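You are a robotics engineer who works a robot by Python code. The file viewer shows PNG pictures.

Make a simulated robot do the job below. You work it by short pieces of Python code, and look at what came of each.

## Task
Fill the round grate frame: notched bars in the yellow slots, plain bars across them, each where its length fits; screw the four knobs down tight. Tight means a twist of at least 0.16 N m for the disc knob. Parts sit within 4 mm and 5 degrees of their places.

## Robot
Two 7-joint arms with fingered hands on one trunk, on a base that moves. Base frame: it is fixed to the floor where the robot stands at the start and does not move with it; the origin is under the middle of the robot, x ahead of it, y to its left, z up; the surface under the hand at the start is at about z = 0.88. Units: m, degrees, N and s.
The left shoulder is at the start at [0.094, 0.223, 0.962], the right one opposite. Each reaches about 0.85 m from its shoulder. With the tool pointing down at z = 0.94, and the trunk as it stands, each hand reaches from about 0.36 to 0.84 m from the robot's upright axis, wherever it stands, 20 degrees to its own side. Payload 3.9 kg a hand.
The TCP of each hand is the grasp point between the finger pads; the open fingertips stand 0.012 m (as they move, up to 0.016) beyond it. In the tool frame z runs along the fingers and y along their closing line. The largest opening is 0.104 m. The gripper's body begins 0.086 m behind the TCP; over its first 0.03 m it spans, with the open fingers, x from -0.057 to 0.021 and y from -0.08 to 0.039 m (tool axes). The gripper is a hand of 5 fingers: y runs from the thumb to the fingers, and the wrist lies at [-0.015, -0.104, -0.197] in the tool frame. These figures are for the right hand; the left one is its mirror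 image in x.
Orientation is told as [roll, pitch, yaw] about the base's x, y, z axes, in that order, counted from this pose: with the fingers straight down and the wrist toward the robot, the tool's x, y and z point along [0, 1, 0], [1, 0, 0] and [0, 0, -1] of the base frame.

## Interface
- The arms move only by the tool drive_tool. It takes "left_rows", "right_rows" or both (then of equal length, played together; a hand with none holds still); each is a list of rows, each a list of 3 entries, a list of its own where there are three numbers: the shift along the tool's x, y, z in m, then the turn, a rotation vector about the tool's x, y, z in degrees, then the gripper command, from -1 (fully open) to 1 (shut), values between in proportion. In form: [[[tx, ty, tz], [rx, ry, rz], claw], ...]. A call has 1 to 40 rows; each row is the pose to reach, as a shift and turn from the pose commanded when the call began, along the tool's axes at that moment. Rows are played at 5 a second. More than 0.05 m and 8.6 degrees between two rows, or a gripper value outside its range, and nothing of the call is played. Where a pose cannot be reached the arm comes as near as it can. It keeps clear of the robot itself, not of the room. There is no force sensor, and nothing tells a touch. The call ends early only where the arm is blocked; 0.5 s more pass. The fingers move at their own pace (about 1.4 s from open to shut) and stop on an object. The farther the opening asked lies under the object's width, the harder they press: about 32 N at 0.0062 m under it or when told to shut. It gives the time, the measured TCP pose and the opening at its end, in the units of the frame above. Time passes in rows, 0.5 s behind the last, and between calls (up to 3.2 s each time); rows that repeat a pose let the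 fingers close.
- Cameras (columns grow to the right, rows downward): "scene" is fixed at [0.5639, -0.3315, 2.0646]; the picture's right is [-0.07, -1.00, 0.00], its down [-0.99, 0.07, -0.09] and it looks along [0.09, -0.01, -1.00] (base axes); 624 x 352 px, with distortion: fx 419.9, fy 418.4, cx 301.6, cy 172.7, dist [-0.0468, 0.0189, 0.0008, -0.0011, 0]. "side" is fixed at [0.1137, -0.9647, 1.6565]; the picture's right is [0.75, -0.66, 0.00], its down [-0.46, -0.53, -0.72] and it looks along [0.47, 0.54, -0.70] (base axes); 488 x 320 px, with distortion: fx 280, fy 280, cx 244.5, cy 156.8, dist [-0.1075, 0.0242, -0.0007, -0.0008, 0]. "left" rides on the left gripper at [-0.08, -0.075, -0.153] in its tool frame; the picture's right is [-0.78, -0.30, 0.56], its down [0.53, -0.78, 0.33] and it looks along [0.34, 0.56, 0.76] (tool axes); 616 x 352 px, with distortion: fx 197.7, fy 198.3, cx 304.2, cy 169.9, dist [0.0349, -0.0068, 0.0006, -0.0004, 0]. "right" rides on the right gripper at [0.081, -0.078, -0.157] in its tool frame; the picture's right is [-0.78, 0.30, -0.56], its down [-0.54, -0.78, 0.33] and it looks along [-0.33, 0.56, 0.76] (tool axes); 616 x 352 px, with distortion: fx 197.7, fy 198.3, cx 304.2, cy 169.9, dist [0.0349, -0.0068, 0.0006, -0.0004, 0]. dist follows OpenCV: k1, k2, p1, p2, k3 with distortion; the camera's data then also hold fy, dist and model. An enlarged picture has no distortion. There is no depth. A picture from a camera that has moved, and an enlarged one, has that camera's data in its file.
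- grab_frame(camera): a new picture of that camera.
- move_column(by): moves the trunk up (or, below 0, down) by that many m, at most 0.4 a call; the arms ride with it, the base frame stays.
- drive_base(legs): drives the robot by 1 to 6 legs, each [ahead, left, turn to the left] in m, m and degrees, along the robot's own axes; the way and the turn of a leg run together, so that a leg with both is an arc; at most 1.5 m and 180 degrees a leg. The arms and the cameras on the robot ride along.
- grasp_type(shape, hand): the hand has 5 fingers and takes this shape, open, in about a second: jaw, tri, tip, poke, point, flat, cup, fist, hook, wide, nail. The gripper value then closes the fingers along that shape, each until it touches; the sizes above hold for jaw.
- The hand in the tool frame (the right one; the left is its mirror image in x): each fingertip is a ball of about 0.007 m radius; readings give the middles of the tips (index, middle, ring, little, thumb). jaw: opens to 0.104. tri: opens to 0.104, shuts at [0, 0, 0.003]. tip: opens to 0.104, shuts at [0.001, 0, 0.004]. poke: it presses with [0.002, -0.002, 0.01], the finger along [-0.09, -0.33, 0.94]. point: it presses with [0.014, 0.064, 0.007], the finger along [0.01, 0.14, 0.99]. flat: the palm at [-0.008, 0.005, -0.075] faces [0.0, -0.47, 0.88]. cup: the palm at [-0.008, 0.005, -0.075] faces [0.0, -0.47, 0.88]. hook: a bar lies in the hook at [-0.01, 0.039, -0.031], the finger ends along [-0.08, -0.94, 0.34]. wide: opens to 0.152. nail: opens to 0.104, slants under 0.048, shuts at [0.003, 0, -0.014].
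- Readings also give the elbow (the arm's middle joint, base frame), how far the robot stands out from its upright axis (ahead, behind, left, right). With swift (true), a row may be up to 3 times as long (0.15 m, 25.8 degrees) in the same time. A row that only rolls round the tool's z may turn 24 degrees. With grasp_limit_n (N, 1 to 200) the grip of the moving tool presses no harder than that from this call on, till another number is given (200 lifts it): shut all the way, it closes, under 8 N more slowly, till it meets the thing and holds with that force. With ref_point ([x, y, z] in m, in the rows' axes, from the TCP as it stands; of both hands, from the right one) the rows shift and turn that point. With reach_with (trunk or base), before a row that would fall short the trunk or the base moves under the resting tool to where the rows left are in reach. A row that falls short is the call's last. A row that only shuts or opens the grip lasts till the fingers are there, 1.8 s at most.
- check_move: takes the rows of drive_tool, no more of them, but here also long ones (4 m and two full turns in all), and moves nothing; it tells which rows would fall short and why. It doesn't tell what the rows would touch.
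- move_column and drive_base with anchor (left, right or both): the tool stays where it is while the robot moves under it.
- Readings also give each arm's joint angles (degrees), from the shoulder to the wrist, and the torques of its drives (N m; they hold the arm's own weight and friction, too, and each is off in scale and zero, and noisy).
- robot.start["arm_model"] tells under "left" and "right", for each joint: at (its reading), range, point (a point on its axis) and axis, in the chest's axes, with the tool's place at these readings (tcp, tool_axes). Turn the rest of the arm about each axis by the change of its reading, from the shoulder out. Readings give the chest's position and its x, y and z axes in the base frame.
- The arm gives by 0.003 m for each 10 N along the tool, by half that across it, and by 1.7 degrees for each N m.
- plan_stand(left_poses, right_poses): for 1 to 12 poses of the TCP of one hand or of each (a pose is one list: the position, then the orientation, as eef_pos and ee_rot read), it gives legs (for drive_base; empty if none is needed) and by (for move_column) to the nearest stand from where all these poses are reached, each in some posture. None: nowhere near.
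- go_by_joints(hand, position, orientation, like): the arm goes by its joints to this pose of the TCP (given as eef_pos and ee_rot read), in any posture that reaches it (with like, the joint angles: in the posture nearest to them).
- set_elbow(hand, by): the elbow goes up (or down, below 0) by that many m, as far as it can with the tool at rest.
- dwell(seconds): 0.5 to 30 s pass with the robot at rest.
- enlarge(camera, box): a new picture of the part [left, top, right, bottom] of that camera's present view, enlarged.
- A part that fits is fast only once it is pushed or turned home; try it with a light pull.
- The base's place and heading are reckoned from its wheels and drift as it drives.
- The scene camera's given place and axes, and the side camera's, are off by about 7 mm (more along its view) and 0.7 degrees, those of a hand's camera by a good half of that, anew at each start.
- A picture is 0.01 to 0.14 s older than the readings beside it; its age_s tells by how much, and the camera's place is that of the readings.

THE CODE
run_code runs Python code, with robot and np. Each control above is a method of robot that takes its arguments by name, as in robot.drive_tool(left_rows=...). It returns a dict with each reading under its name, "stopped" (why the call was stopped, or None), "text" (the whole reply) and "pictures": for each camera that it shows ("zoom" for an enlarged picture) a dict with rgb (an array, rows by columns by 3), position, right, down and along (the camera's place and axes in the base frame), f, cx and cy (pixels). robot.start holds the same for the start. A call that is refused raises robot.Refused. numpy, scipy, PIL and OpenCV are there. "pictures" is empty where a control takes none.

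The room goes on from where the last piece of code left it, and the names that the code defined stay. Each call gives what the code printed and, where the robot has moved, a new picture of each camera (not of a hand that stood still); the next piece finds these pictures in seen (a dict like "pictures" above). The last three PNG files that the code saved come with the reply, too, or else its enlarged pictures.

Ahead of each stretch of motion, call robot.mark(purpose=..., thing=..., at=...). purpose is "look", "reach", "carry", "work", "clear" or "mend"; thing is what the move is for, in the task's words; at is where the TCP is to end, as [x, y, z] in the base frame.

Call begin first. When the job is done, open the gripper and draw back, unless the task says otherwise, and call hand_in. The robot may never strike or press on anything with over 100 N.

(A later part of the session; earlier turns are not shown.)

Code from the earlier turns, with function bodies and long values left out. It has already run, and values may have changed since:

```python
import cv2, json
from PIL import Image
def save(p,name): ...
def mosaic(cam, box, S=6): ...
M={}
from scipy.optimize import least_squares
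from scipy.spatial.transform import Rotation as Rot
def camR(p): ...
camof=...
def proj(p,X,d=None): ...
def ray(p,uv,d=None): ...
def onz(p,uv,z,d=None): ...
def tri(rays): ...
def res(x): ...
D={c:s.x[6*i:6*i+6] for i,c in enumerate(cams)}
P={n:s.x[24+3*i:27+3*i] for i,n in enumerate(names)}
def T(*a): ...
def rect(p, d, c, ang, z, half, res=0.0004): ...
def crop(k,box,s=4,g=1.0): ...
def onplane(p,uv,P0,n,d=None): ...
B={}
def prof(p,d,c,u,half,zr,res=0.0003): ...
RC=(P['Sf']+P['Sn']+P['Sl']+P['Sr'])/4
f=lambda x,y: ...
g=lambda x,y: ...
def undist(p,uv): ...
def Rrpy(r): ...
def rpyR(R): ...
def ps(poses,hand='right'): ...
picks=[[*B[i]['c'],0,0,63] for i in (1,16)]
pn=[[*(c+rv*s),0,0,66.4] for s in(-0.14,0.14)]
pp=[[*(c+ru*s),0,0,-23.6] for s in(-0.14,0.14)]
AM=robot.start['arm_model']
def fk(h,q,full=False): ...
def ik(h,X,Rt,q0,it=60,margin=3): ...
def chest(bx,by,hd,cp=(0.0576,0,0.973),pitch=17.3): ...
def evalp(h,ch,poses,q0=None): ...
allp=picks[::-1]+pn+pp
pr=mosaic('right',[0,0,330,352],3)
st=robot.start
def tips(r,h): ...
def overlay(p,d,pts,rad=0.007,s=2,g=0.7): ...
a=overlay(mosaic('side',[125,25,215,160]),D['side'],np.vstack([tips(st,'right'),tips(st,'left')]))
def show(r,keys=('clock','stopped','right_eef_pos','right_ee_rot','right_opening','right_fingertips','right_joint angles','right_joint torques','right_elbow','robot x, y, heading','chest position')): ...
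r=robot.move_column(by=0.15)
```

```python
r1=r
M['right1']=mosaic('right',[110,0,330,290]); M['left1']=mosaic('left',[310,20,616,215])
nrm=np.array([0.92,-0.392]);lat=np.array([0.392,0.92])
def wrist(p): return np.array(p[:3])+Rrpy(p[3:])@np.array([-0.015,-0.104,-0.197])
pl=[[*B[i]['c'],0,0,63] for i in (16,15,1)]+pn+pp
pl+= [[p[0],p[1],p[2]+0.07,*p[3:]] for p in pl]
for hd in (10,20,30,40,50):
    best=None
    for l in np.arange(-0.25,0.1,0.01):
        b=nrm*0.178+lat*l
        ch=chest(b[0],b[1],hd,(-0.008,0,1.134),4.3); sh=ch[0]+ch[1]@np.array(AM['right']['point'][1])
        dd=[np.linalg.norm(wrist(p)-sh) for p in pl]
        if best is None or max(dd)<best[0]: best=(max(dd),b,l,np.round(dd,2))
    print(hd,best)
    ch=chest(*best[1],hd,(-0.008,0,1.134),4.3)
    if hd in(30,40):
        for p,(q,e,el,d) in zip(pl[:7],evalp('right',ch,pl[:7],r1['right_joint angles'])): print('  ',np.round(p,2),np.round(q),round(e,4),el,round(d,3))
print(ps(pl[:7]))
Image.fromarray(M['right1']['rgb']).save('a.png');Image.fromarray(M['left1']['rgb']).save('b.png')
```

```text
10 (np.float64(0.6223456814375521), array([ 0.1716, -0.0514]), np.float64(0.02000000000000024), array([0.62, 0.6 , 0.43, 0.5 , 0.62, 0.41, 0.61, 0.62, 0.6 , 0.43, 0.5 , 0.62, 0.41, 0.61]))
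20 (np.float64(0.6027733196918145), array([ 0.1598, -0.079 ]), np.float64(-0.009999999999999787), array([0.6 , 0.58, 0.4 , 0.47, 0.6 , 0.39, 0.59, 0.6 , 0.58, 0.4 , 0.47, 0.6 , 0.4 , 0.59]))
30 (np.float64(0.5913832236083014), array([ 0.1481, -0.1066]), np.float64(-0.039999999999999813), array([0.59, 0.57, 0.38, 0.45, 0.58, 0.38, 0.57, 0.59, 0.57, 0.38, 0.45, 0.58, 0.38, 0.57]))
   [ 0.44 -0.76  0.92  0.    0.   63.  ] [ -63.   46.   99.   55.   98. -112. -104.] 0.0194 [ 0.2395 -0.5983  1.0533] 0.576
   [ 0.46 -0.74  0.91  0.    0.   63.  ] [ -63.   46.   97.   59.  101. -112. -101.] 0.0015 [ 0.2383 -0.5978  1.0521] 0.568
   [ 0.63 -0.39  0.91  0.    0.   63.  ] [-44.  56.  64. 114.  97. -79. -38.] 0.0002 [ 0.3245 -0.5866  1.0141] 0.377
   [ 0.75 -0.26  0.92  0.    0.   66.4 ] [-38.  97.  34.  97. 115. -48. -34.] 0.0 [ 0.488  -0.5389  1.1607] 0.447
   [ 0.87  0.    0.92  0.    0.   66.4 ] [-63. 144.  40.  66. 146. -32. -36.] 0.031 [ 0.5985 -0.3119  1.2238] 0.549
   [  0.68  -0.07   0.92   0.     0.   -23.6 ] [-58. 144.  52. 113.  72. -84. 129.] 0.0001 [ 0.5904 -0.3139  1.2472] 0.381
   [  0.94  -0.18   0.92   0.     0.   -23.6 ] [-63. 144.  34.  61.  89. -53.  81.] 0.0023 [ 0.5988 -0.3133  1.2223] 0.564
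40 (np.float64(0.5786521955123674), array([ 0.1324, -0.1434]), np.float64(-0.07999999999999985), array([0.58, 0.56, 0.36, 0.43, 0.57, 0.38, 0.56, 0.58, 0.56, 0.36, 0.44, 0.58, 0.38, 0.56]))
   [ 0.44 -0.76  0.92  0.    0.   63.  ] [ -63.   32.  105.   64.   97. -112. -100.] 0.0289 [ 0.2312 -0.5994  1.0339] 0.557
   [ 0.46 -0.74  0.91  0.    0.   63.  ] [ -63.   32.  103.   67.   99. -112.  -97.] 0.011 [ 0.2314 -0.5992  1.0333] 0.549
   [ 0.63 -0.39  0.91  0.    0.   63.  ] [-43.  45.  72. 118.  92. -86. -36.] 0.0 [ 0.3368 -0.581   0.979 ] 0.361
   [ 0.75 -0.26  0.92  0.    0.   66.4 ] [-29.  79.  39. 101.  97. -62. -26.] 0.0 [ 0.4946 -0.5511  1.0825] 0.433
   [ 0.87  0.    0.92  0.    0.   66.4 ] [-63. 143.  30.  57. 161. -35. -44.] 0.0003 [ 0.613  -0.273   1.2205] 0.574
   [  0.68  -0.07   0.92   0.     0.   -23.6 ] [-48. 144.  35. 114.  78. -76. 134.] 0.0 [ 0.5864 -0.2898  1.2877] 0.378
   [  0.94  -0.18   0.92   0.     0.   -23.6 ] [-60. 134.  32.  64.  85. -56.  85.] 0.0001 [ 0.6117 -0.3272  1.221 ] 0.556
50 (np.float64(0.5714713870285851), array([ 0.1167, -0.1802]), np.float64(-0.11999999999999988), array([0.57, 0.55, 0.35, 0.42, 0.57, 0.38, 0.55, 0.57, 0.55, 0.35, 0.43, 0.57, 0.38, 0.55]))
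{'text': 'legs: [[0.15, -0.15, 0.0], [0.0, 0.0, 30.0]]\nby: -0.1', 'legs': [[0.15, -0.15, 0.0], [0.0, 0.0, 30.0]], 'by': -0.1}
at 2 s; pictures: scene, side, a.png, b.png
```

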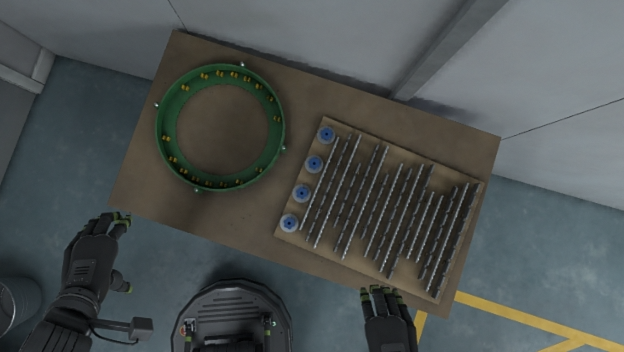

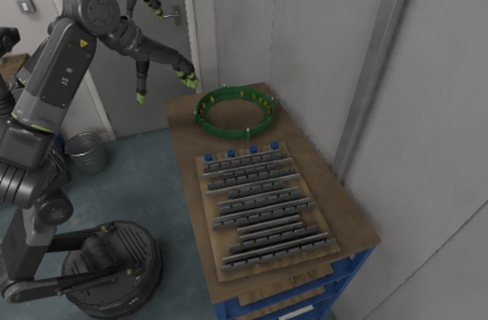

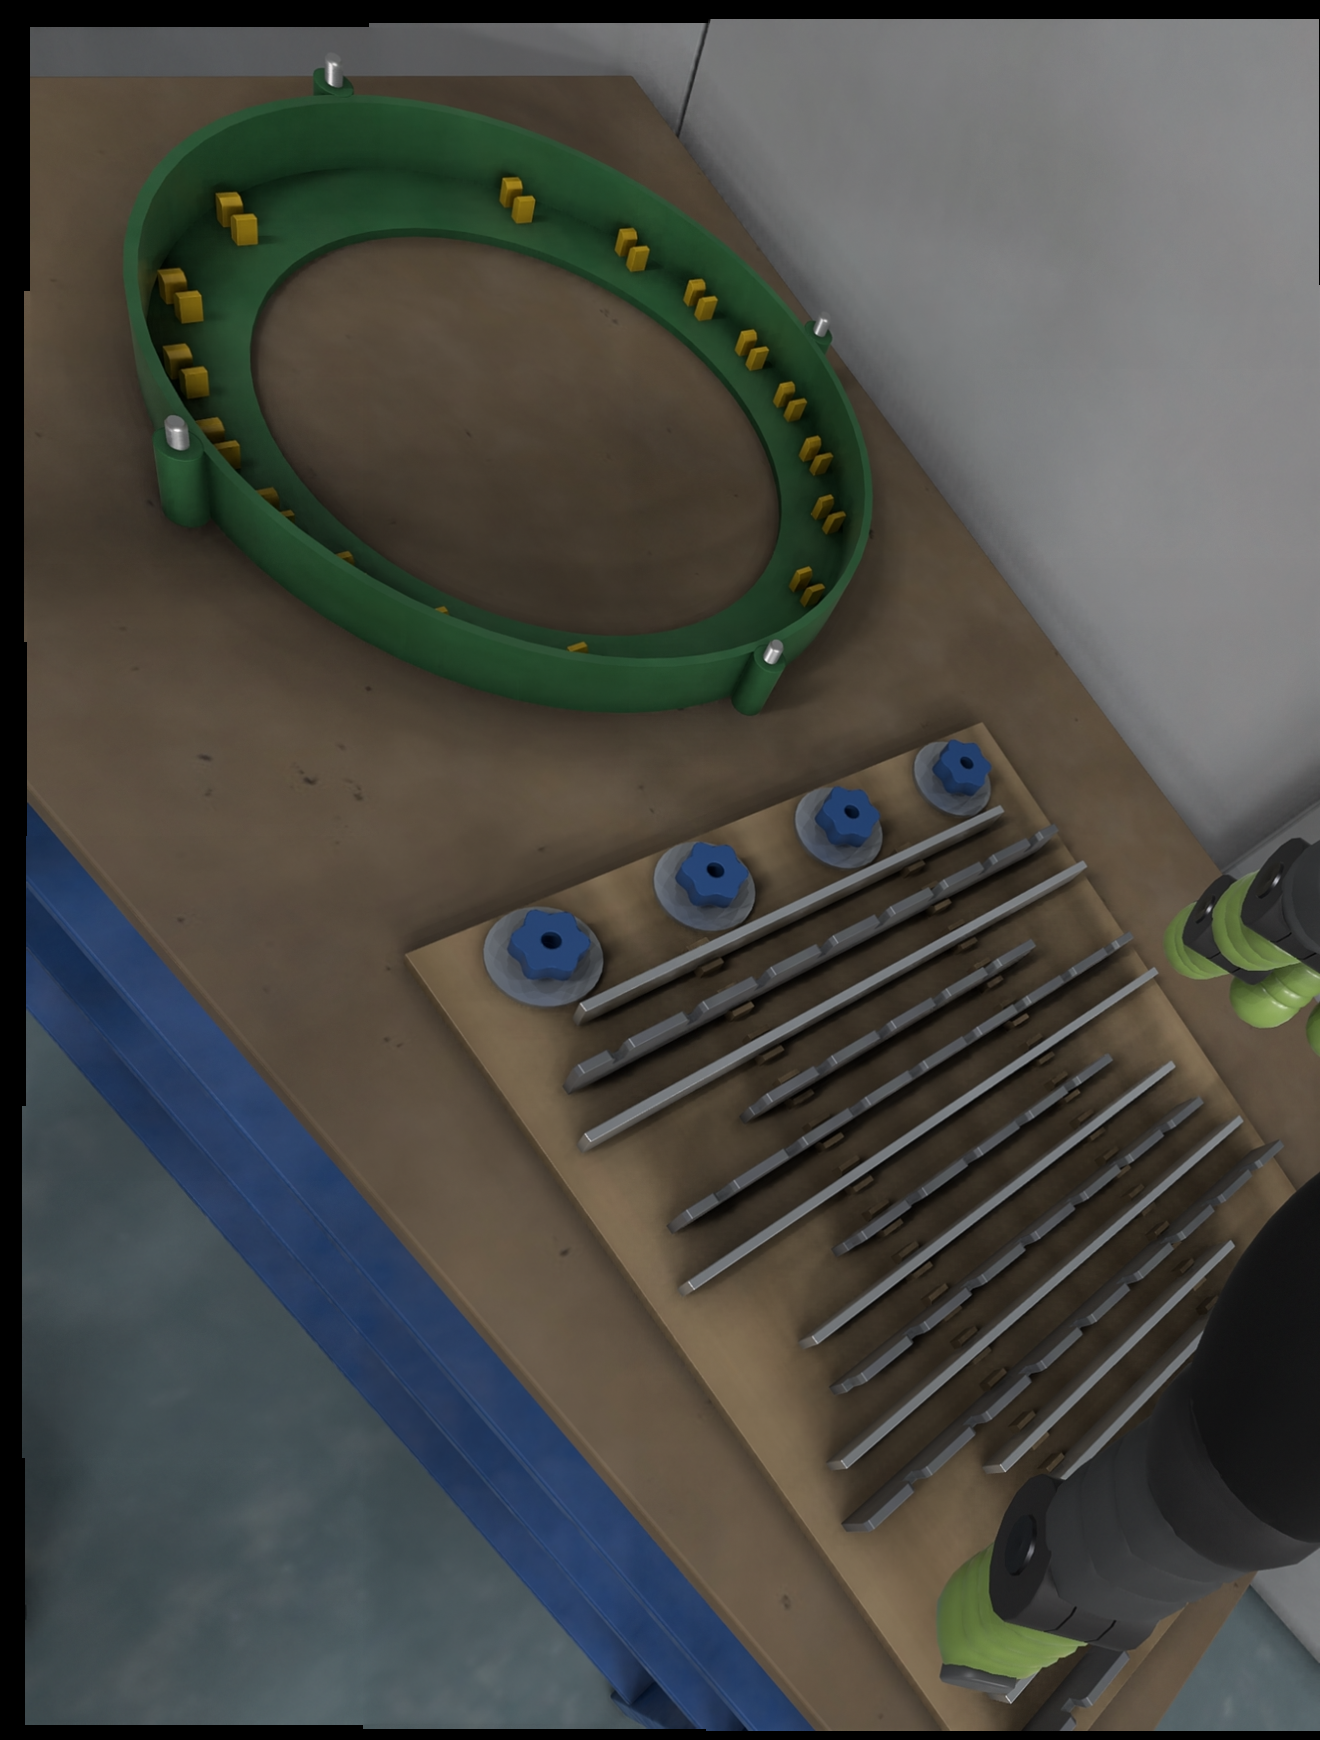

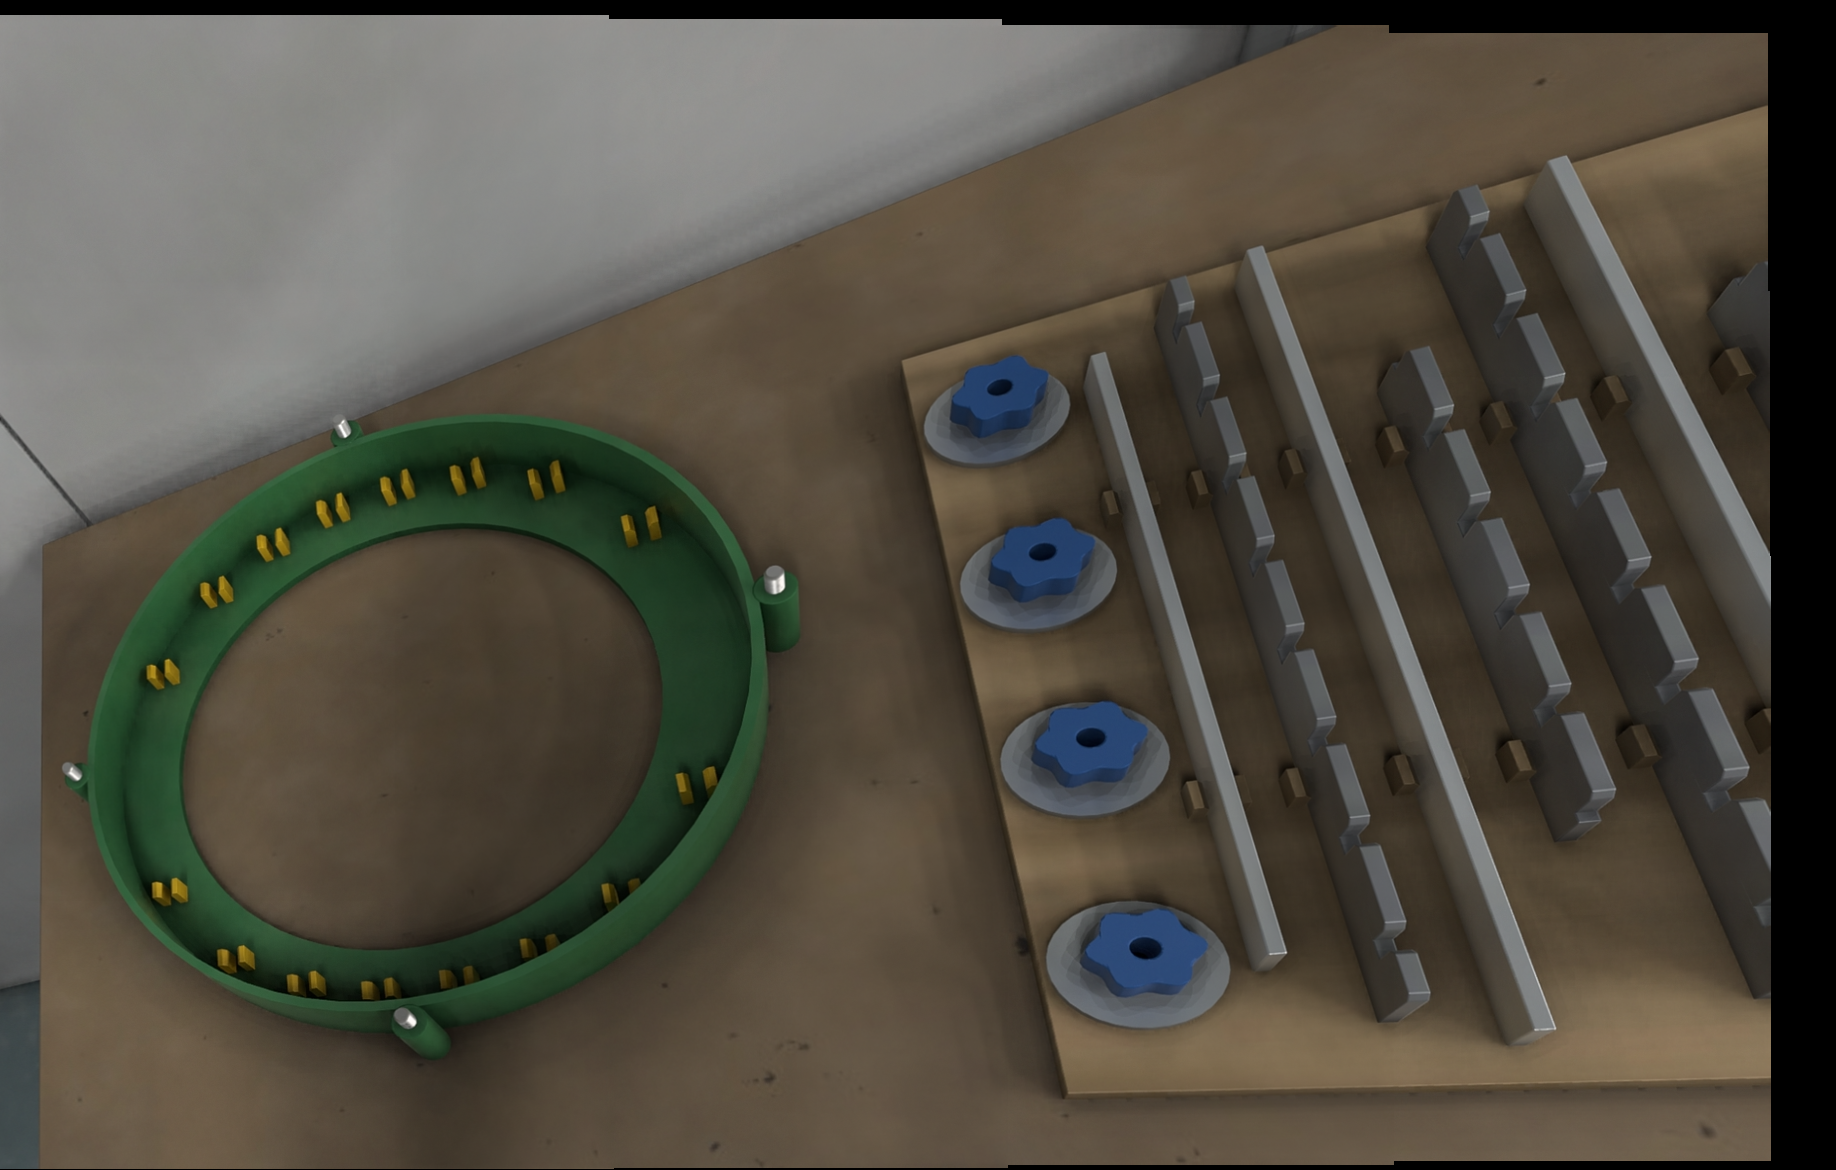

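```python
def relrows(X0,R0_,poses,claw=0.):
    out=[]
    for k,(X,R) in enumerate(poses):
        cl=claw[k] if hasattr(claw,'__len__') else claw
        out.append([[float(x) for x in R0_.T@(X-X0)],[float(x) for x in np.degrees(Rot.from_matrix(R0_.T@R).as_rotvec())],float(cl)])
    return out
Xn=np.array(r1['right_eef_pos']);Rn=Rrpy(r1['right_ee_rot'])
def teststand(b,hd,seq):
    Rz=Rot.from_euler('z',hd,degrees=True).as_matrix()
    poses=[(Rz.T@(np.array(p[:3])-[b[0],b[1],0]),Rz.T@Rrpy(p[3:])) for p in seq]
    try: return robot.check_move(right_rows=relrows(Xn,Rn,poses))['text']
    except Exception as e: return 'REF '+str(e)
up=lambda p,d=0.07:[p[0],p[1],p[2]+d,*p[3:]]
g16=[*B[16]['c'],0,0,63];g4=[*B[4]['c'],0,0,63];g15=[*B[15]['c'],0,0,63]
seq1=[up(g16),g16,up(g16),up(pn[0]),up(pn[1]),pn[1],up(pn[1]),up(g4),g4,up(g4),up(g16)]
seq2=[up(g15),g15,up(g15),up(g4),up(pp[1]),pp[1],up(pp[1]),up(g4),up(pp[0]),pp[0],up(pp[0]),up(g4)]
for b,hd in [((0.148,-0.107),30),((0.139,-0.128),30),((0.132,-0.143),38),((0.155,-0.09),22)]:
    print(b,hd); print(teststand(b,hd,seq1)); print(teststand(b,hd,seq2))
```

```text
(0.148, -0.107) 30
every row is in reach
right fingertips at the last pose, as now bent (base frame): [[-0.027, -0.674, 0.987], [-0.017, -0.687, 0.986], [-0.008, -0.702, 0.99], [-0.001, -0.715, 1.009], [-0.122, -0.742, 0.988]]
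every row is in reach
right fingertips at the last pose, as now bent (base frame): [[0.252, -0.494, 0.987], [0.262, -0.508, 0.986], [0.271, -0.522, 0.99], [0.278, -0.536, 1.009], [0.157, -0.563, 0.988]]
(0.139, -0.128) 30
every row is in reach
right fingertips at the last pose, as now bent (base frame): [[-0.009, -0.66, 0.987], [0.001, -0.674, 0.986], [0.011, -0.688, 0.99], [0.017, -0.702, 1.009], [-0.104, -0.729, 0.988]]
every row is in reach
right fingertips at the last pose, as now bent (base frame): [[0.27, -0.481, 0.987], [0.281, -0.494, 0.986], [0.29, -0.509, 0.99], [0.296, -0.522, 1.009], [0.176, -0.549, 0.988]]
(0.132, -0.143) 38
every row is in reach
right fingertips at the last pose, as now bent (base frame): [[-0.086, -0.645, 0.986], [-0.078, -0.66, 0.986], [-0.071, -0.675, 0.99], [-0.066, -0.69, 1.009], [-0.19, -0.7, 0.987]]
every row is in reach
right fingertips at the last pose, as now bent (base frame): [[0.216, -0.506, 0.987], [0.224, -0.521, 0.986], [0.231, -0.537, 0.99], [0.235, -0.551, 1.009], [0.112, -0.561, 0.988]]
(0.155, -0.09) 22
every row is in reach
right fingertips at the last pose, as now bent (base frame): [[0.054, -0.684, 0.987], [0.066, -0.696, 0.986], [0.077, -0.709, 0.99], [0.086, -0.722, 1.009], [-0.03, -0.765, 0.988]]
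every row is in reach
right fingertips at the last pose, as now bent (base frame): [[0.306, -0.468, 0.987], [0.318, -0.48, 0.986], [0.329, -0.493, 0.99], [0.337, -0.505, 1.009], [0.221, -0.549, 0.988]]
at 2 s; pictures: scene, side
```

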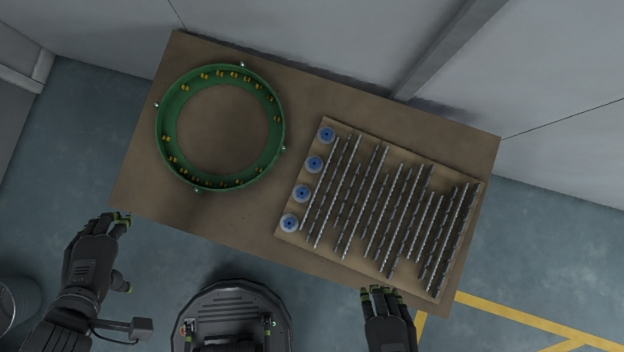

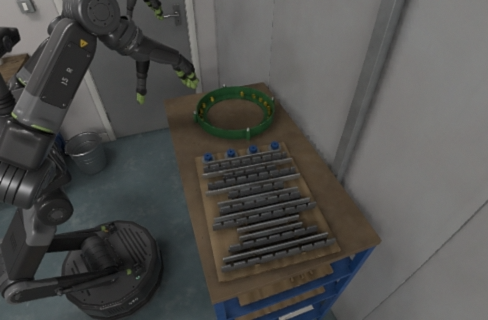

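```python
robot.mark(purpose='reach',thing='notched bars on the tray',at=[0.663,-0.317,1.334])
r2=robot.drive_base(legs=[[0.1126,-0.1464,30]])
print(r2['text'])
M['right2']=mosaic('right',[120,0,616,352],3); M['left2']=mosaic('left',[310,0,616,352],3)
Image.fromarray(M['right2']['rgb']).save('a.png')
```

```text
clock: 4.9
left_eef_pos: [0.5896, 0.1179, 1.3564]
left_ee_rot: [0.1, 0.1, 30.4]
left_opening: 0.1038
left_shape: jaw
left_fingertips: [[-0.0063, 0.0581, 0.0027], [0.0111, 0.0579, 0.004], [0.0278, 0.0606, 0.0004], [0.0435, 0.057, -0.0195], [-0.0007, -0.0594, 0.0014]]
left_joint angles: [128.7, -9.7, -45.0, 39.9, 50.7, -115.0, 39.6]
left_joint torques: [15.69, 4.0, 2.9, 0.47, -0.39, 0.6, -0.05]
left_elbow: [0.3139, 0.1675, 1.3272]
right_eef_pos: [0.6612, -0.3122, 1.3349]
right_ee_rot: [0.2, 0.2, 30.5]
right_opening: 0.1036
right_shape: jaw
right_fingertips: [[0.0067, 0.0577, 0.0033], [-0.0121, 0.059, 0.0037], [-0.0277, 0.0588, 0.0002], [-0.0426, 0.0577, -0.018], [-0.0006, -0.0589, 0.002]]
right_joint angles: [12.7, 125.3, 32.4, 80.5, 120.4, -93.8, 9.8]
right_joint torques: [2.77, 12.22, 4.29, -1.95, 0.07, 0.91, 0.11]
right_elbow: [0.4041, -0.5166, 1.3295]
trunk travel left (down, up): [-0.249, 0.142]
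robot x, y, heading: [0.1385, -0.1083, 30.4]
stands out: [0.579, 0.394, 0.284, 0.561]
chest position: [0.136, -0.1158, 1.1339]
chest axes: [[0.8601, 0.5046, -0.0741], [-0.5059, 0.8626, 0.0023], [0.0651, 0.0355, 0.9972]]
at 5 s; pictures: scene, right, left, side, a.png
```

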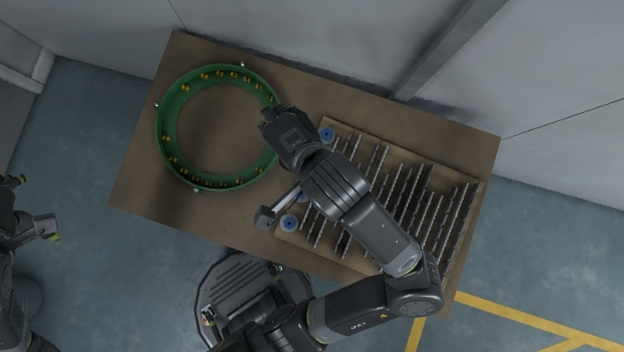

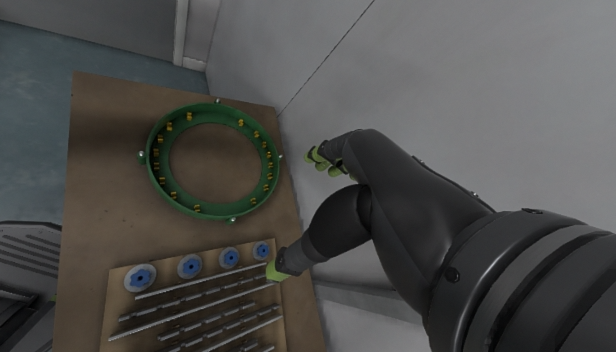

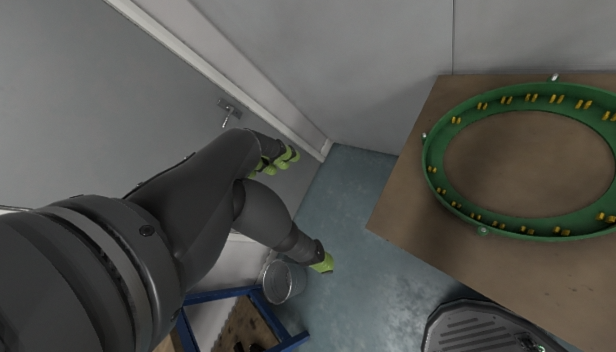

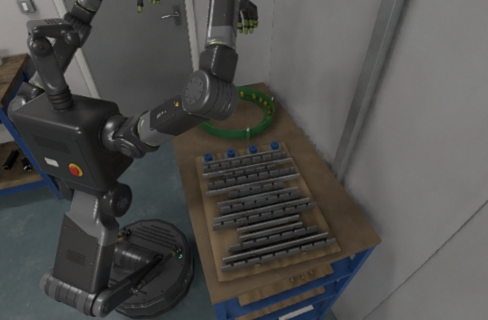

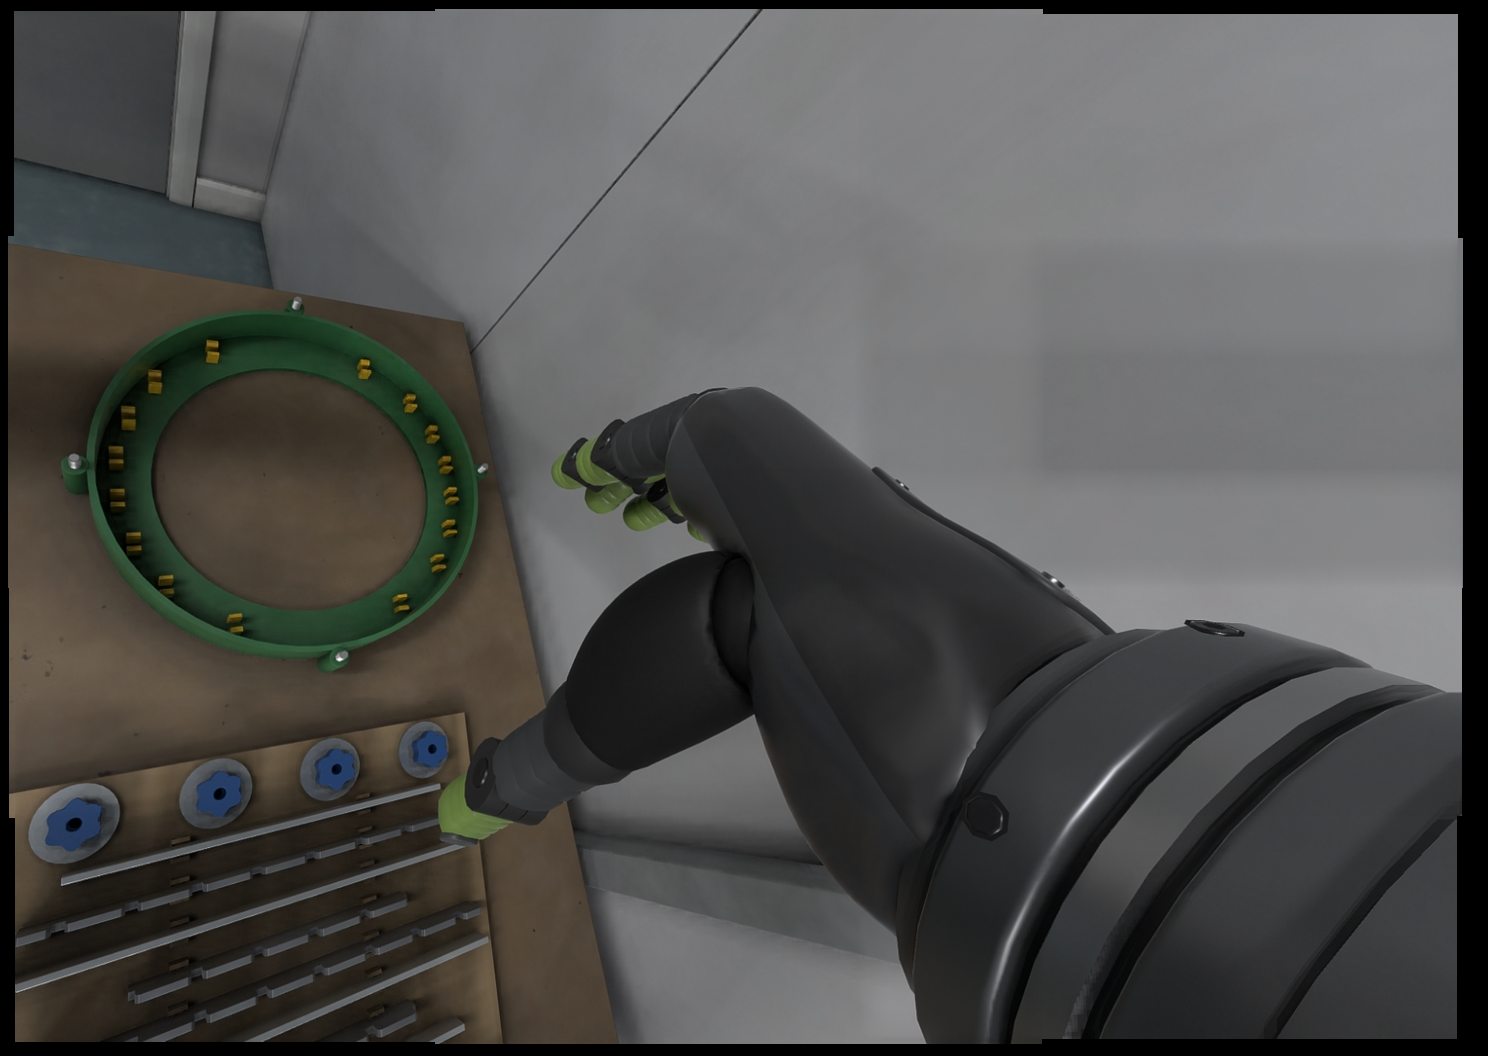

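```python
from scipy.ndimage import map_coordinates
M['right2']=mosaic('right',[110,85,300,352]); M['left2']=mosaic('left',[410,60,616,255])
EZ=np.array([0,0,1.])
def Rz(a): return Rot.from_euler('z',a,degrees=True).as_matrix()
def seg(a,b,step,m=0.0008):
    a=np.array(a,float);b=np.array(b,float);L=np.linalg.norm(b-a);t=(b-a)/L
    n=step if isinstance(step,int) else max(1,int(round(L/step)))
    s=(np.arange(n)+0.5)/n*(L-2*m)+m
    return np.c_[a+s[:,None]*t,np.tile(t,(n,1))]
def circ(c,r,n):
    a=(np.arange(n)+0.5)/n*2*np.pi
    return np.c_[c[0]+r*np.cos(a),c[1]+r*np.sin(a),np.full(n,c[2]),-np.sin(a),np.cos(a),np.zeros(n)]
def xf(E,X,R): return np.c_[E[:,:3]@R.T+X,E[:,3:]@R.T]
G=dict(Rin=0.175,Rout=0.180,hw=0.046,hf=0.006,Rh=0.134,Rs=0.187,hs=0.0585,gap=0.0074,lt=0.004,ll=0.010,hl=0.022,u1=0.159,u2=0.149,u3=0.1278,u4=0.0775,pitch=0.04,th=0.005,hn=0.032,hp=0.022,nd=0.018,nw=0.0074,ch=0.002,L1=0.3435,L2=0.323,L3=0.280,L4=0.200)
def ring_model(G):
    E=[circ((0,0,G['hw']),G['Rin'],120),circ((0,0,G['hw']),G['Rout'],120),circ((0,0,G['hf']),G['Rh'],60)]; Bx=[]
    for k in range(4):
        for sv in(-1,1):
            for su in(-1,1):
                uc=su*G['u%d'%(k+1)];vc=sv*(k+0.5)*G['pitch'];h=G['ll']/2
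                for s in(-1,1):
                    vi=vc+s*G['gap']/2;vo=vi+s*G['lt']
                    E+=[seg((uc-h,vo,G['hl']),(uc+h,vo,G['hl']),2),seg((uc-h,vo,G['hf']),(uc+h,vo,G['hf']),1),seg((uc-h,vi,G['hf']),(uc+h,vi,G['hf']),1)]
                    for e in(-h,h):
                        E+=[seg((uc+e,vo,G['hf']),(uc+e,vo,G['hl']),2),seg((uc+e,vi,G['hf']),(uc+e,vi,G['hl']-0.003),2),seg((uc+e,vi,G['hf']),(uc+e,vo,G['hf']),1)]
                    Bx.append((np.array([uc,(vi+vo)/2,(G['hf']+G['hl'])/2]),np.array([h,G['lt']/2,(G['hl']-G['hf'])/2])))
    for a in range(4): E.append(circ((G['Rs']*np.cos(a*np.pi/2),G['Rs']*np.sin(a*np.pi/2),G['hw']),0.009,10))
    return np.vstack(E),Bx
LK={1:3,2:2,3:1,4:4,5:2,6:1,7:4,8:3,9:3,10:2,11:1,12:4,13:4,14:3,15:2,16:1}
def bar_model(G,t,k):
    # origin: middle of the bottom face, x along, z up
    h=G['L%d'%k]/2;w=G['th']/2;E=[];Bx=[]
    if t=='p':
        H=G['hp']
        for y in(-w,w):
            E+=[seg((-h,y,H),(h,y,H),30),seg((-h,y,0),(h,y,0),20)]
            for x in(-h,h): E.append(seg((x,y,0),(x,y,H),4))
        for x in(-h,h): E+=[seg((x,-w,H),(x,w,H),3),seg((x,-w,0),(x,w,0),2)]
        Bx.append((np.array([0,0,H/2]),np.array([h,w,H/2])))
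    else:
        H=G['hn'];nd=G['nd'];c=G['ch'];n={1:4,2:4,3:3,4:2}[k]
        xs=[(j+0.5)*G['pitch'] for j in range(-n,n)]
        end=h if k<3 else (n+0.5)*G['pitch']-G['nw']/2
        ed=[-end]+[x+s*G['nw']/2 for x in xs for s in(-1,1)]+[end]
        for a,b in zip(ed[::2],ed[1::2]):
            Bx.append((np.array([(a+b)/2,0,(H+nd)/2]),np.array([(b-a)/2,w,(H-nd)/2])))
            for y in(-w,w):
                E+=[seg((a+c,y,H),(b-c,y,H),3),seg((a,y,nd),(a,y,H-c),1),seg((b,y,nd),(b,y,H-c),1)]
            E+=[seg((a+c,-w,H),(a+c,w,H),1),seg((b-c,-w,H),(b-c,w,H),1)]
        for y in(-w,w):
            E.append(seg((-h,y,0),(h,y,0),20))
            for x in xs: E.append(seg((x-G['nw']/2,y,nd),(x+G['nw']/2,y,nd),1))
            for x in(-h,h): E.append(seg((x,y,0),(x,y,nd),3))
        for x in(-h,h): E.append(seg((x,-w,0),(x,w,0),2))
        Bx.append((np.array([0,0,nd/2]),np.array([h,w,nd/2])))
    return np.vstack(E),Bx
def camp(p,d):
    R=camR(p); c=np.array(p['position'],float)
    if d is not None: c=c+R@d[:3]; R=R@Rot.from_rotvec(d[3:]).as_matrix()
    return c,R
def prj(p,cR,X):
    Y=(X-cR[0])@cR[1]; return np.stack([p['f']*Y[...,0]/Y[...,2]+p['cx'],p['f']*Y[...,1]/Y[...,2]+p['cy']],-1)
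def visible(c,X,solids,ring=None):
    vis=np.ones(len(X),bool)
    for (O,R,Bx) in solids:
        x=(X-O)@R; d=(c-O)@R-x; d=np.where(np.abs(d)<1e-9,1e-9,d)
        for bc,bh in Bx:
            t1=(bc-bh+0.00025-x)/d;t2=(bc+bh-0.00025-x)/d
            tn=np.minimum(t1,t2).max(1);tf=np.maximum(t1,t2).min(1)
            vis&=~((tf>np.maximum(tn,0))&(tn<1))
    if ring is not None:
        O,R=ring; x=(X-O)@R; d=(c-O)@R-x
        for r in(G['Rin']+0.0004,G['Rout']-0.0004):
            a=(d[:,:2]**2).sum(1);b=(x[:,:2]*d[:,:2]).sum(1);cc=(x[:,:2]**2).sum(1)-r*r;di=b*b-a*cc
            for s in(-1,1):
                t=(-b+s*np.sqrt(np.maximum(di,0)))/a
                vis&=~((di>0)&(t>0)&(t<1)&(x[:,2]+t*d[:,2]<G['hw']-0.0001))
    return vis
def prep(p):
    if 'g' not in p:
        p['g']=cv2.GaussianBlur(np.sqrt(p['rgb'].astype(np.float32)/255+0.01),(0,0),0.9)
        p['ok']=cv2.erode((p['rgb'].sum(2)>0).astype(np.uint8),np.ones((9,9),np.uint8))
    return p['g']
def match(p,cR,E,vis,w,thr=0.006):
    g=prep(p);H,W=g.shape[:2]
    uv=prj(p,cR,E[:,:3]);t=prj(p,cR,E[:,:3]+E[:,3:]*1e-3)-uv;tl=np.linalg.norm(t,axis=1);t=t/tl[:,None];n=np.c_[-t[:,1],t[:,0]]
    dep=(E[:,:3]-cR[0])@cR[1][:,2]
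    ok=vis&(dep>0.03)&(uv[:,0]>w+3)&(uv[:,0]<W-w-4)&(uv[:,1]>w+3)&(uv[:,1]<H-w-4)&(tl>0.3*p['f']*1e-3/np.abs(dep))
    i=np.nonzero(ok)[0]; i=i[p['ok'][uv[i,1].astype(int),uv[i,0].astype(int)]>0]
    if len(i)==0: return i,np.zeros((0,2)),np.zeros((0,2))
    s=np.arange(-w-1,w+1.01,0.5)
    pr=0
    for a in(-1.5,0,1.5):
        q=(uv[i,None]+s[None,:,None]*n[i,None]+a*t[i,None]).astype(np.float32)
        pr=pr+cv2.remap(g,q[...,0],q[...,1],cv2.INTER_LINEAR)/3
    gr=np.linalg.norm(pr[:,2:]-pr[:,:-2],axis=2);s=s[1:-1]
    pk=(gr[:,1:-1]>=gr[:,:-2])&(gr[:,1:-1]>gr[:,2:])&(gr[:,1:-1]>thr)
    sc_=np.where(pk,np.sqrt(gr[:,1:-1])*np.exp(-0.5*(s[1:-1]/(0.6*w))**2),0)
    j=sc_.argmax(1);k=np.arange(len(i));good=sc_[k,j]>0
    a,b,c=gr[k,j],gr[k,j+1],gr[k,j+2];off=s[j+1]+0.25*(a-c)/np.minimum(a-2*b+c,-1e-9)
    return i[good],(uv[i]+off[:,None]*n[i])[good],n[i][good]
def draw(p,cR,E,vis,box=None,s=1,g=0.7):
    im=(255*(p['rgb']/255.)**g).astype(np.uint8)
    uv=prj(p,cR,E[vis,:3])
    if box is not None: im=im[box[1]:box[3],box[0]:box[2]]; uv=uv-box[:2]
    im=cv2.resize(im,None,fx=s,fy=s,interpolation=cv2.INTER_CUBIC if s>1 else cv2.INTER_AREA); uv=(uv+0.5)*s-0.5
    for a in uv:
        if np.abs(a).max()<1e4: cv2.circle(im,(int(a[0]*16),int(a[1]*16)),14,(255,0,0),-1,cv2.LINE_AA,4)
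    return im
def pnp(p,d0,pts):
    f=lambda d:np.concatenate([proj(p,P[n],d)-uv for n,uv in pts.items()]+[(d-d0)*20])
    s=least_squares(f,d0,x_scale=1e-3); print('pnp',np.round(s.fun[:-6],1)); return s.x
DV={k:D[camof[k]].copy() for k in camof}
DV['right1']=pnp(M['right1'],D['right'],{'K1':(551,940),'K2':(715.5,870),'K3':(851.5,812),'K4':(966,762),'Tnl':(405,955),'Tfl':(983,723),'Sl':(334,59),'Sf':(823,319),'Sr':(775,645),'Sn':(175,423)})
DV['left1']=pnp(M['left1'],D['left'],{'K1':(1145,948),'K2':(1090.5,737),'K3':(1042.5,552),'K4':(999.5,387),'Tnl':(1068,1094),'Tfl':(902,360),'Sl':(68,768),'Sf':(340,421),'Sr':(774.5,572),'Sn':(402,1015)})
h=lambda x,y:((x/3+120-110)*6,(y/3-85)*6)
DV['right2']=pnp(M['right2'],D['right'],{'K1':h(73.5,824),'K2':h(219.5,793.5),'K3':h(336.5,769.5),'K4':h(432,749),'Tfl':h(465,713),'Sl':h(298,300),'Sf':h(485,466),'Sr':h(343,655),'Sn':h(75,459)})
h=lambda x,y:((np.array(undist(seen['left'],(x,y)))-[410,60])*6)
DV['left2']=pnp(M['left2'],D['left'],{'Sl':h(423.5,134),'Sf':h(555,74.5),'Sn':h(483,229.5)})
for k in('right1','right2','left1','left2'): print(k,DV[k][:3]*1000,np.degrees(DV[k][3:]))
ringO=np.array([RC[0],RC[1],0.8746]);ringA=-23.65
E,Bx=ring_model(G);Ew=xf(E,ringO,Rz(ringA))
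k='leftring';cR=camp(M[k],DV[k]);vis=visible(cR[0],Ew[:,:3],[(ringO,Rz(ringA),Bx)],(ringO,Rz(ringA)))
Image.fromarray(draw(M[k],cR,Ew,vis,(400,50,950,550),2)).save('a.png')
```

```text
pnp [ 0.1  0.2 -0.3 -0.1 -0.2 -0.3  0.2  0.5 -0.1 -0.4 -0.9 -0.5 -0.9  0.6  1.1 -0.4  1.1  0.6  0.1 -0.3]
pnp [ 0.5  0.   0.2  0.4 -0.  -0.1 -0.1 -0.2 -0.2 -0.7 -0.1 -0.2 -0.3  0.   0.5 -0.  -0.2  1.  -0.3 -0.1]
pnp [ 0.9 -0.2 -0.4  0.  -0.6 -0.7  0.9  0.1  0.3 -0.6  0.6  0.3  0.4  1.7 -0.1  0.2 -1.7 -0.4]
pnp [-0.5  0.2  0.3  0.2  0.2 -0.3]
right1 [-1.3919 -3.4192  4.4797] [-0.2676  0.0838  0.0184]
right2 [11.8918 -4.7084 13.7804] [-0.1962 -0.5538 -0.0668]
left1 [-0.1923  2.6036 -7.3818] [ 0.0828 -0.038  -0.0556]
left2 [ -5.8983 -36.2431  -4.7668] [-2.2387  0.6681  1.4581]
at 5 s; pictures: a.png
```

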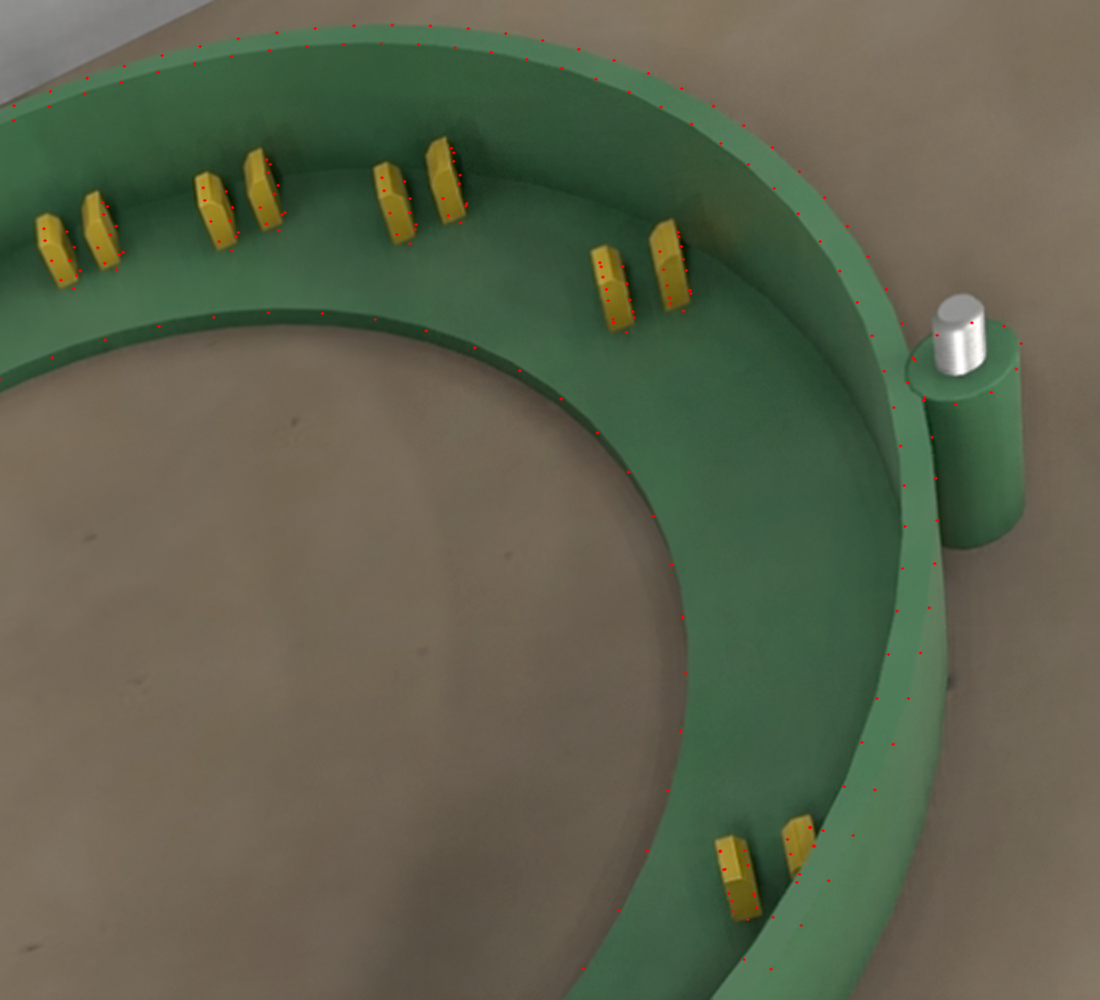

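```python
import time
# init left2 from the base offset seen by right2
cA=camp(M['right2'],DV['right1']);cB=camp(M['right2'],DV['right2'])
dR=cB[1]@cA[1].T;dt=cB[0]-dR@cA[0]
cl=camp(M['left2'],DV['left1']);cl=(dR@cl[0]+dt,dR@cl[1])
def dfrom(p,cR):
    R=camR(p); return np.r_[R.T@(cR[0]-p['position']),Rot.from_matrix(R.T@cR[1]).as_rotvec()]
d0=dfrom(M['left2'],cl)
pts={'Sl':h(423.5,134),'Sf':h(555,74.5),'Sn':h(483,229.5)}
print([np.round(proj(M['left2'],P[n],d0)-uv,1) for n,uv in pts.items()])
s=least_squares(lambda d:np.concatenate([proj(M['left2'],P[n],d)-uv for n,uv in pts.items()]+[(d-d0)*1500]),d0,x_scale=1e-3);DV['left2']=s.x
grp={'ring':'scene','tray':'scene','sidetray':'side','sidering':'side','leftring':'l0','lefttray':'l0','rightring':'r0','righttray':'r0','right1':'r1','left1':'l1','right2':'r2','left2':'l2'}
gs=['scene','side','l0','r0','r1','l1','r2','l2']
gk=[k for k in G if k!='pitch']
x=np.concatenate([DV[[k for k in grp if grp[k]==g_][0]] for g_ in gs]+[[*ringO,np.radians(ringA),0.8847]]+[[G[k] for k in gk]]+[[B[i]['c'][0],B[i]['c'][1],np.radians(B[i]['ang']),0] for i in range(1,17)])
xi=x.copy();_c={}
def build(x):
    Gx=dict(G);Gx.update(zip(gk,x[53:53+len(gk)]));key=tuple(x[53:53+len(gk)])
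    if key not in _c:
        if len(_c)>60:_c.clear()
        _c[key]=(ring_model(Gx),{(t,k):bar_model(Gx,t,k) for t in'np' for k in(1,2,3,4)})
    rm,bm=_c[key]
    O=x[48:51];R=Rz(np.degrees(x[51]));Es=[xf(rm[0],O,R)];sol=[(O,R,rm[1])];b=x[53+len(gk):].reshape(16,4)
    for i in range(16):
        m=bm[(B[i+1]['t'],LK[i+1])];Ob=np.array([b[i,0],b[i,1],x[52]]);Rb=Rot.from_euler('xz',[b[i,3],b[i,2]]).as_matrix()
        Es.append(xf(m[0],Ob,Rb));sol.append((Ob,Rb,m[1]))
    return np.vstack(Es),sol,(O,R),Gx
t0=time.time()
for it,w in enumerate((5,4,3,2.5)):
    E,sol,rg,_=build(x);cor={}
    for k in grp:
        j=gs.index(grp[k]);cR=camp(M[k],x[6*j:6*j+6]);cor[k]=match(M[k],cR,E,visible(cR[0],E[:,:3],sol,rg),w)
    def rs(x):
        E=build(x)[0];o=[]
        for k,(i,uv,n) in cor.items():
            j=gs.index(grp[k]);o.append(((prj(M[k],camp(M[k],x[6*j:6*j+6]),E[i,:3])-uv)*n).sum(1))
        pri=(x-xi)/0.003; pri[48:52]*=30; pri[:48]*=0.3; pri[53+len(gk)+3::4]*=0.1
        return np.concatenate(o+[pri])
    r0=rs(x);J=np.array([(rs(x+1e-6*e)-r0)/1e-6 for e in np.eye(len(x))]).T
    for _ in range(6):
        r0=rs(x);W=1/(1+(r0/0.7)**2);W[-len(x):]=1
        x=x-np.linalg.solve((J.T*W)@J,(J.T*W)@r0)
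    print(it,len(r0),np.median(np.abs(r0)),time.time()-t0)
E,sol,rg,G2=build(x)
print({k:round(v*1000,2) for k,v in G2.items()});print(x[48:51],np.degrees(x[51]),x[52])
for j,g_ in enumerate(gs): print(g_,x[6*j:6*j+3]*1000,np.degrees(x[6*j+3:6*j+6]))
bb=x[53+len(gk):].reshape(16,4);print(np.c_[bb[:,:2],np.degrees(bb[:,2:])])
```

```text
[array([0.9, 1.4]), array([5.8, 5.6]), array([-0.1,  0.5])]
0 12147 0.2495750343329901 5.356374740600586
1 12070 0.2231686607320464 9.32475209236145
2 12048 0.21667751515780836 13.176305532455444
3 11954 0.21673463809639434 16.91188955307007
{'Rin': np.float64(174.72), 'Rout': np.float64(179.82), 'hw': np.float64(45.74), 'hf': np.float64(5.77), 'Rh': np.float64(134.79), 'Rs': np.float64(186.83), 'hs': np.float64(58.5), 'gap': np.float64(6.19), 'lt': np.float64(5.04), 'll': np.float64(9.94), 'hl': np.float64(21.57), 'u1': np.float64(159.87), 'u2': np.float64(149.81), 'u3': np.float64(128.2), 'u4': np.float64(77.97), 'pitch': 40.0, 'th': np.float64(5.0), 'hn': np.float64(31.46), 'hp': np.float64(21.35), 'nd': np.float64(18.26), 'nw': np.float64(7.34), 'ch': np.float64(1.78), 'L1': np.float64(343.66), 'L2': np.float64(323.5), 'L3': np.float64(280.24), 'L4': np.float64(199.89)}
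[ 0.8097 -0.127   0.8746] -23.642689704428502 0.8866878537781465
scene [-5.4555 -2.49   -4.1999] [-0.1561  0.5198  0.6466]
side [ 0.3474 -4.815   6.5492] [-0.1538  0.5589  0.3463]
l0 [-0.5278  3.2516 -5.7549] [0.1519 0.1264 0.067 ]
r0 [-3.8809 -3.3001  5.6429] [-0.3211  0.248   0.1248]
r1 [-2.9177 -3.6613  4.7647] [-0.3395  0.0936  0.1664]
l1 [-0.8354  3.5631 -5.8302] [0.1892 0.0762 0.0447]
r2 [ 4.1398 -4.5208 11.6451] [-0.2502  0.1594 -0.0028]
l2 [ 4.2803 -3.672  -4.418 ] [ 0.1758 -0.0918 -0.1044]
[[  0.6306  -0.3905 -27.3436  -0.1419]
 [  0.6179  -0.4146 -27.3624   0.3893]
 [  0.6052  -0.4393 -27.3353  -0.2188]
 [  0.5926  -0.4635 -27.353    0.4171]
 [  0.5822  -0.4889 -27.3578   0.4099]
 [  0.5672  -0.5126 -27.3507  -0.3414]
 [  0.5546  -0.5369 -27.2991   0.072 ]
 [  0.5419  -0.5618 -27.344   -1.1414]
 [  0.5294  -0.5855 -27.339    0.6028]
 [  0.5167  -0.6104 -27.3375  -0.5865]
 [  0.5042  -0.6344 -27.3481   0.5522]
 [  0.4914  -0.6592 -27.3108  -0.2922]
 [  0.4787  -0.6835 -27.2813  -0.2491]
 [  0.4663  -0.7077 -27.3349   0.3837]
 [  0.4536  -0.7322 -27.317    0.285 ]
 [  0.441   -0.7564 -27.342    0.6038]]
at 5 s; pictures: none, as the robot has not moved
```

```python
xs_fit=x.copy()
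G={k:float(v) for k,v in G2.items()}
CW={g_:camp(M[[k for k in grp if grp[k]==g_][0]],x[6*j:6*j+6]) for j,g_ in enumerate(gs)}
ringO=x[48:51].copy();ringA=float(np.degrees(x[51]));trayZ=float(x[52])
RM=ring_model(G);BM={(t,k):bar_model(G,t,k) for t in'np' for k in(1,2,3,4)}
BP={i+1:(np.array([bb[i,0],bb[i,1],trayZ]),Rot.from_euler('xz',[bb[i,3],bb[i,2]]).as_matrix()) for i in range(16)}
robot.mark(purpose='reach',thing='short notched bar',at=[0.555,-0.537,0.95])
r3=robot.grasp_type(shape='tri',hand='right')
show(r3)
pf=mosaic('right',[255,130,375,295]);
def nomcam(r,h='right'): 
    return np.array(r[h+'_eef_pos']),Rrpy(r[h+'_ee_rot'])
Image.fromarray(overlay(pf,np.zeros(6),tips(r3,'right'),s=1,g=0.6)).save('a.png')
X_,R_=nomcam(r3); print(R_.T@(pf['position']-X_)); print((R_.T@camR(pf)).T)
```

```text
clock 5.8
stopped None
right_eef_pos [0.6611, -0.3123, 1.3349]
right_ee_rot [0.2, -0.1, 30.4]
right_opening 0.1022
right_fingertips [[0.0086, 0.058, 0.0027], [-0.009, 0.0591, 0.0035], [-0.0253, -0.0075, -0.051], [-0.0369, -0.0087, -0.0577], [-0.0003, -0.0603, 0.0021]]
right_joint angles [12.7, 125.3, 32.4, 80.5, 120.4, -93.8, 9.8]
right_joint torques [2.98, 12.21, 4.35, -2.32, 0.02, 0.83, 0.03]
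right_elbow [0.4041, -0.5166, 1.3295]
robot x, y, heading [0.1385, -0.1083, 30.4]
chest position [0.1359, -0.1158, 1.1338]
[ 0.0811 -0.078  -0.1586]
[[-0.7766  0.2984 -0.5548]
 [-0.5352 -0.7772  0.3311]
 [-0.3324  0.554   0.7633]]
at 6 s; pictures: scene, side, a.png
```

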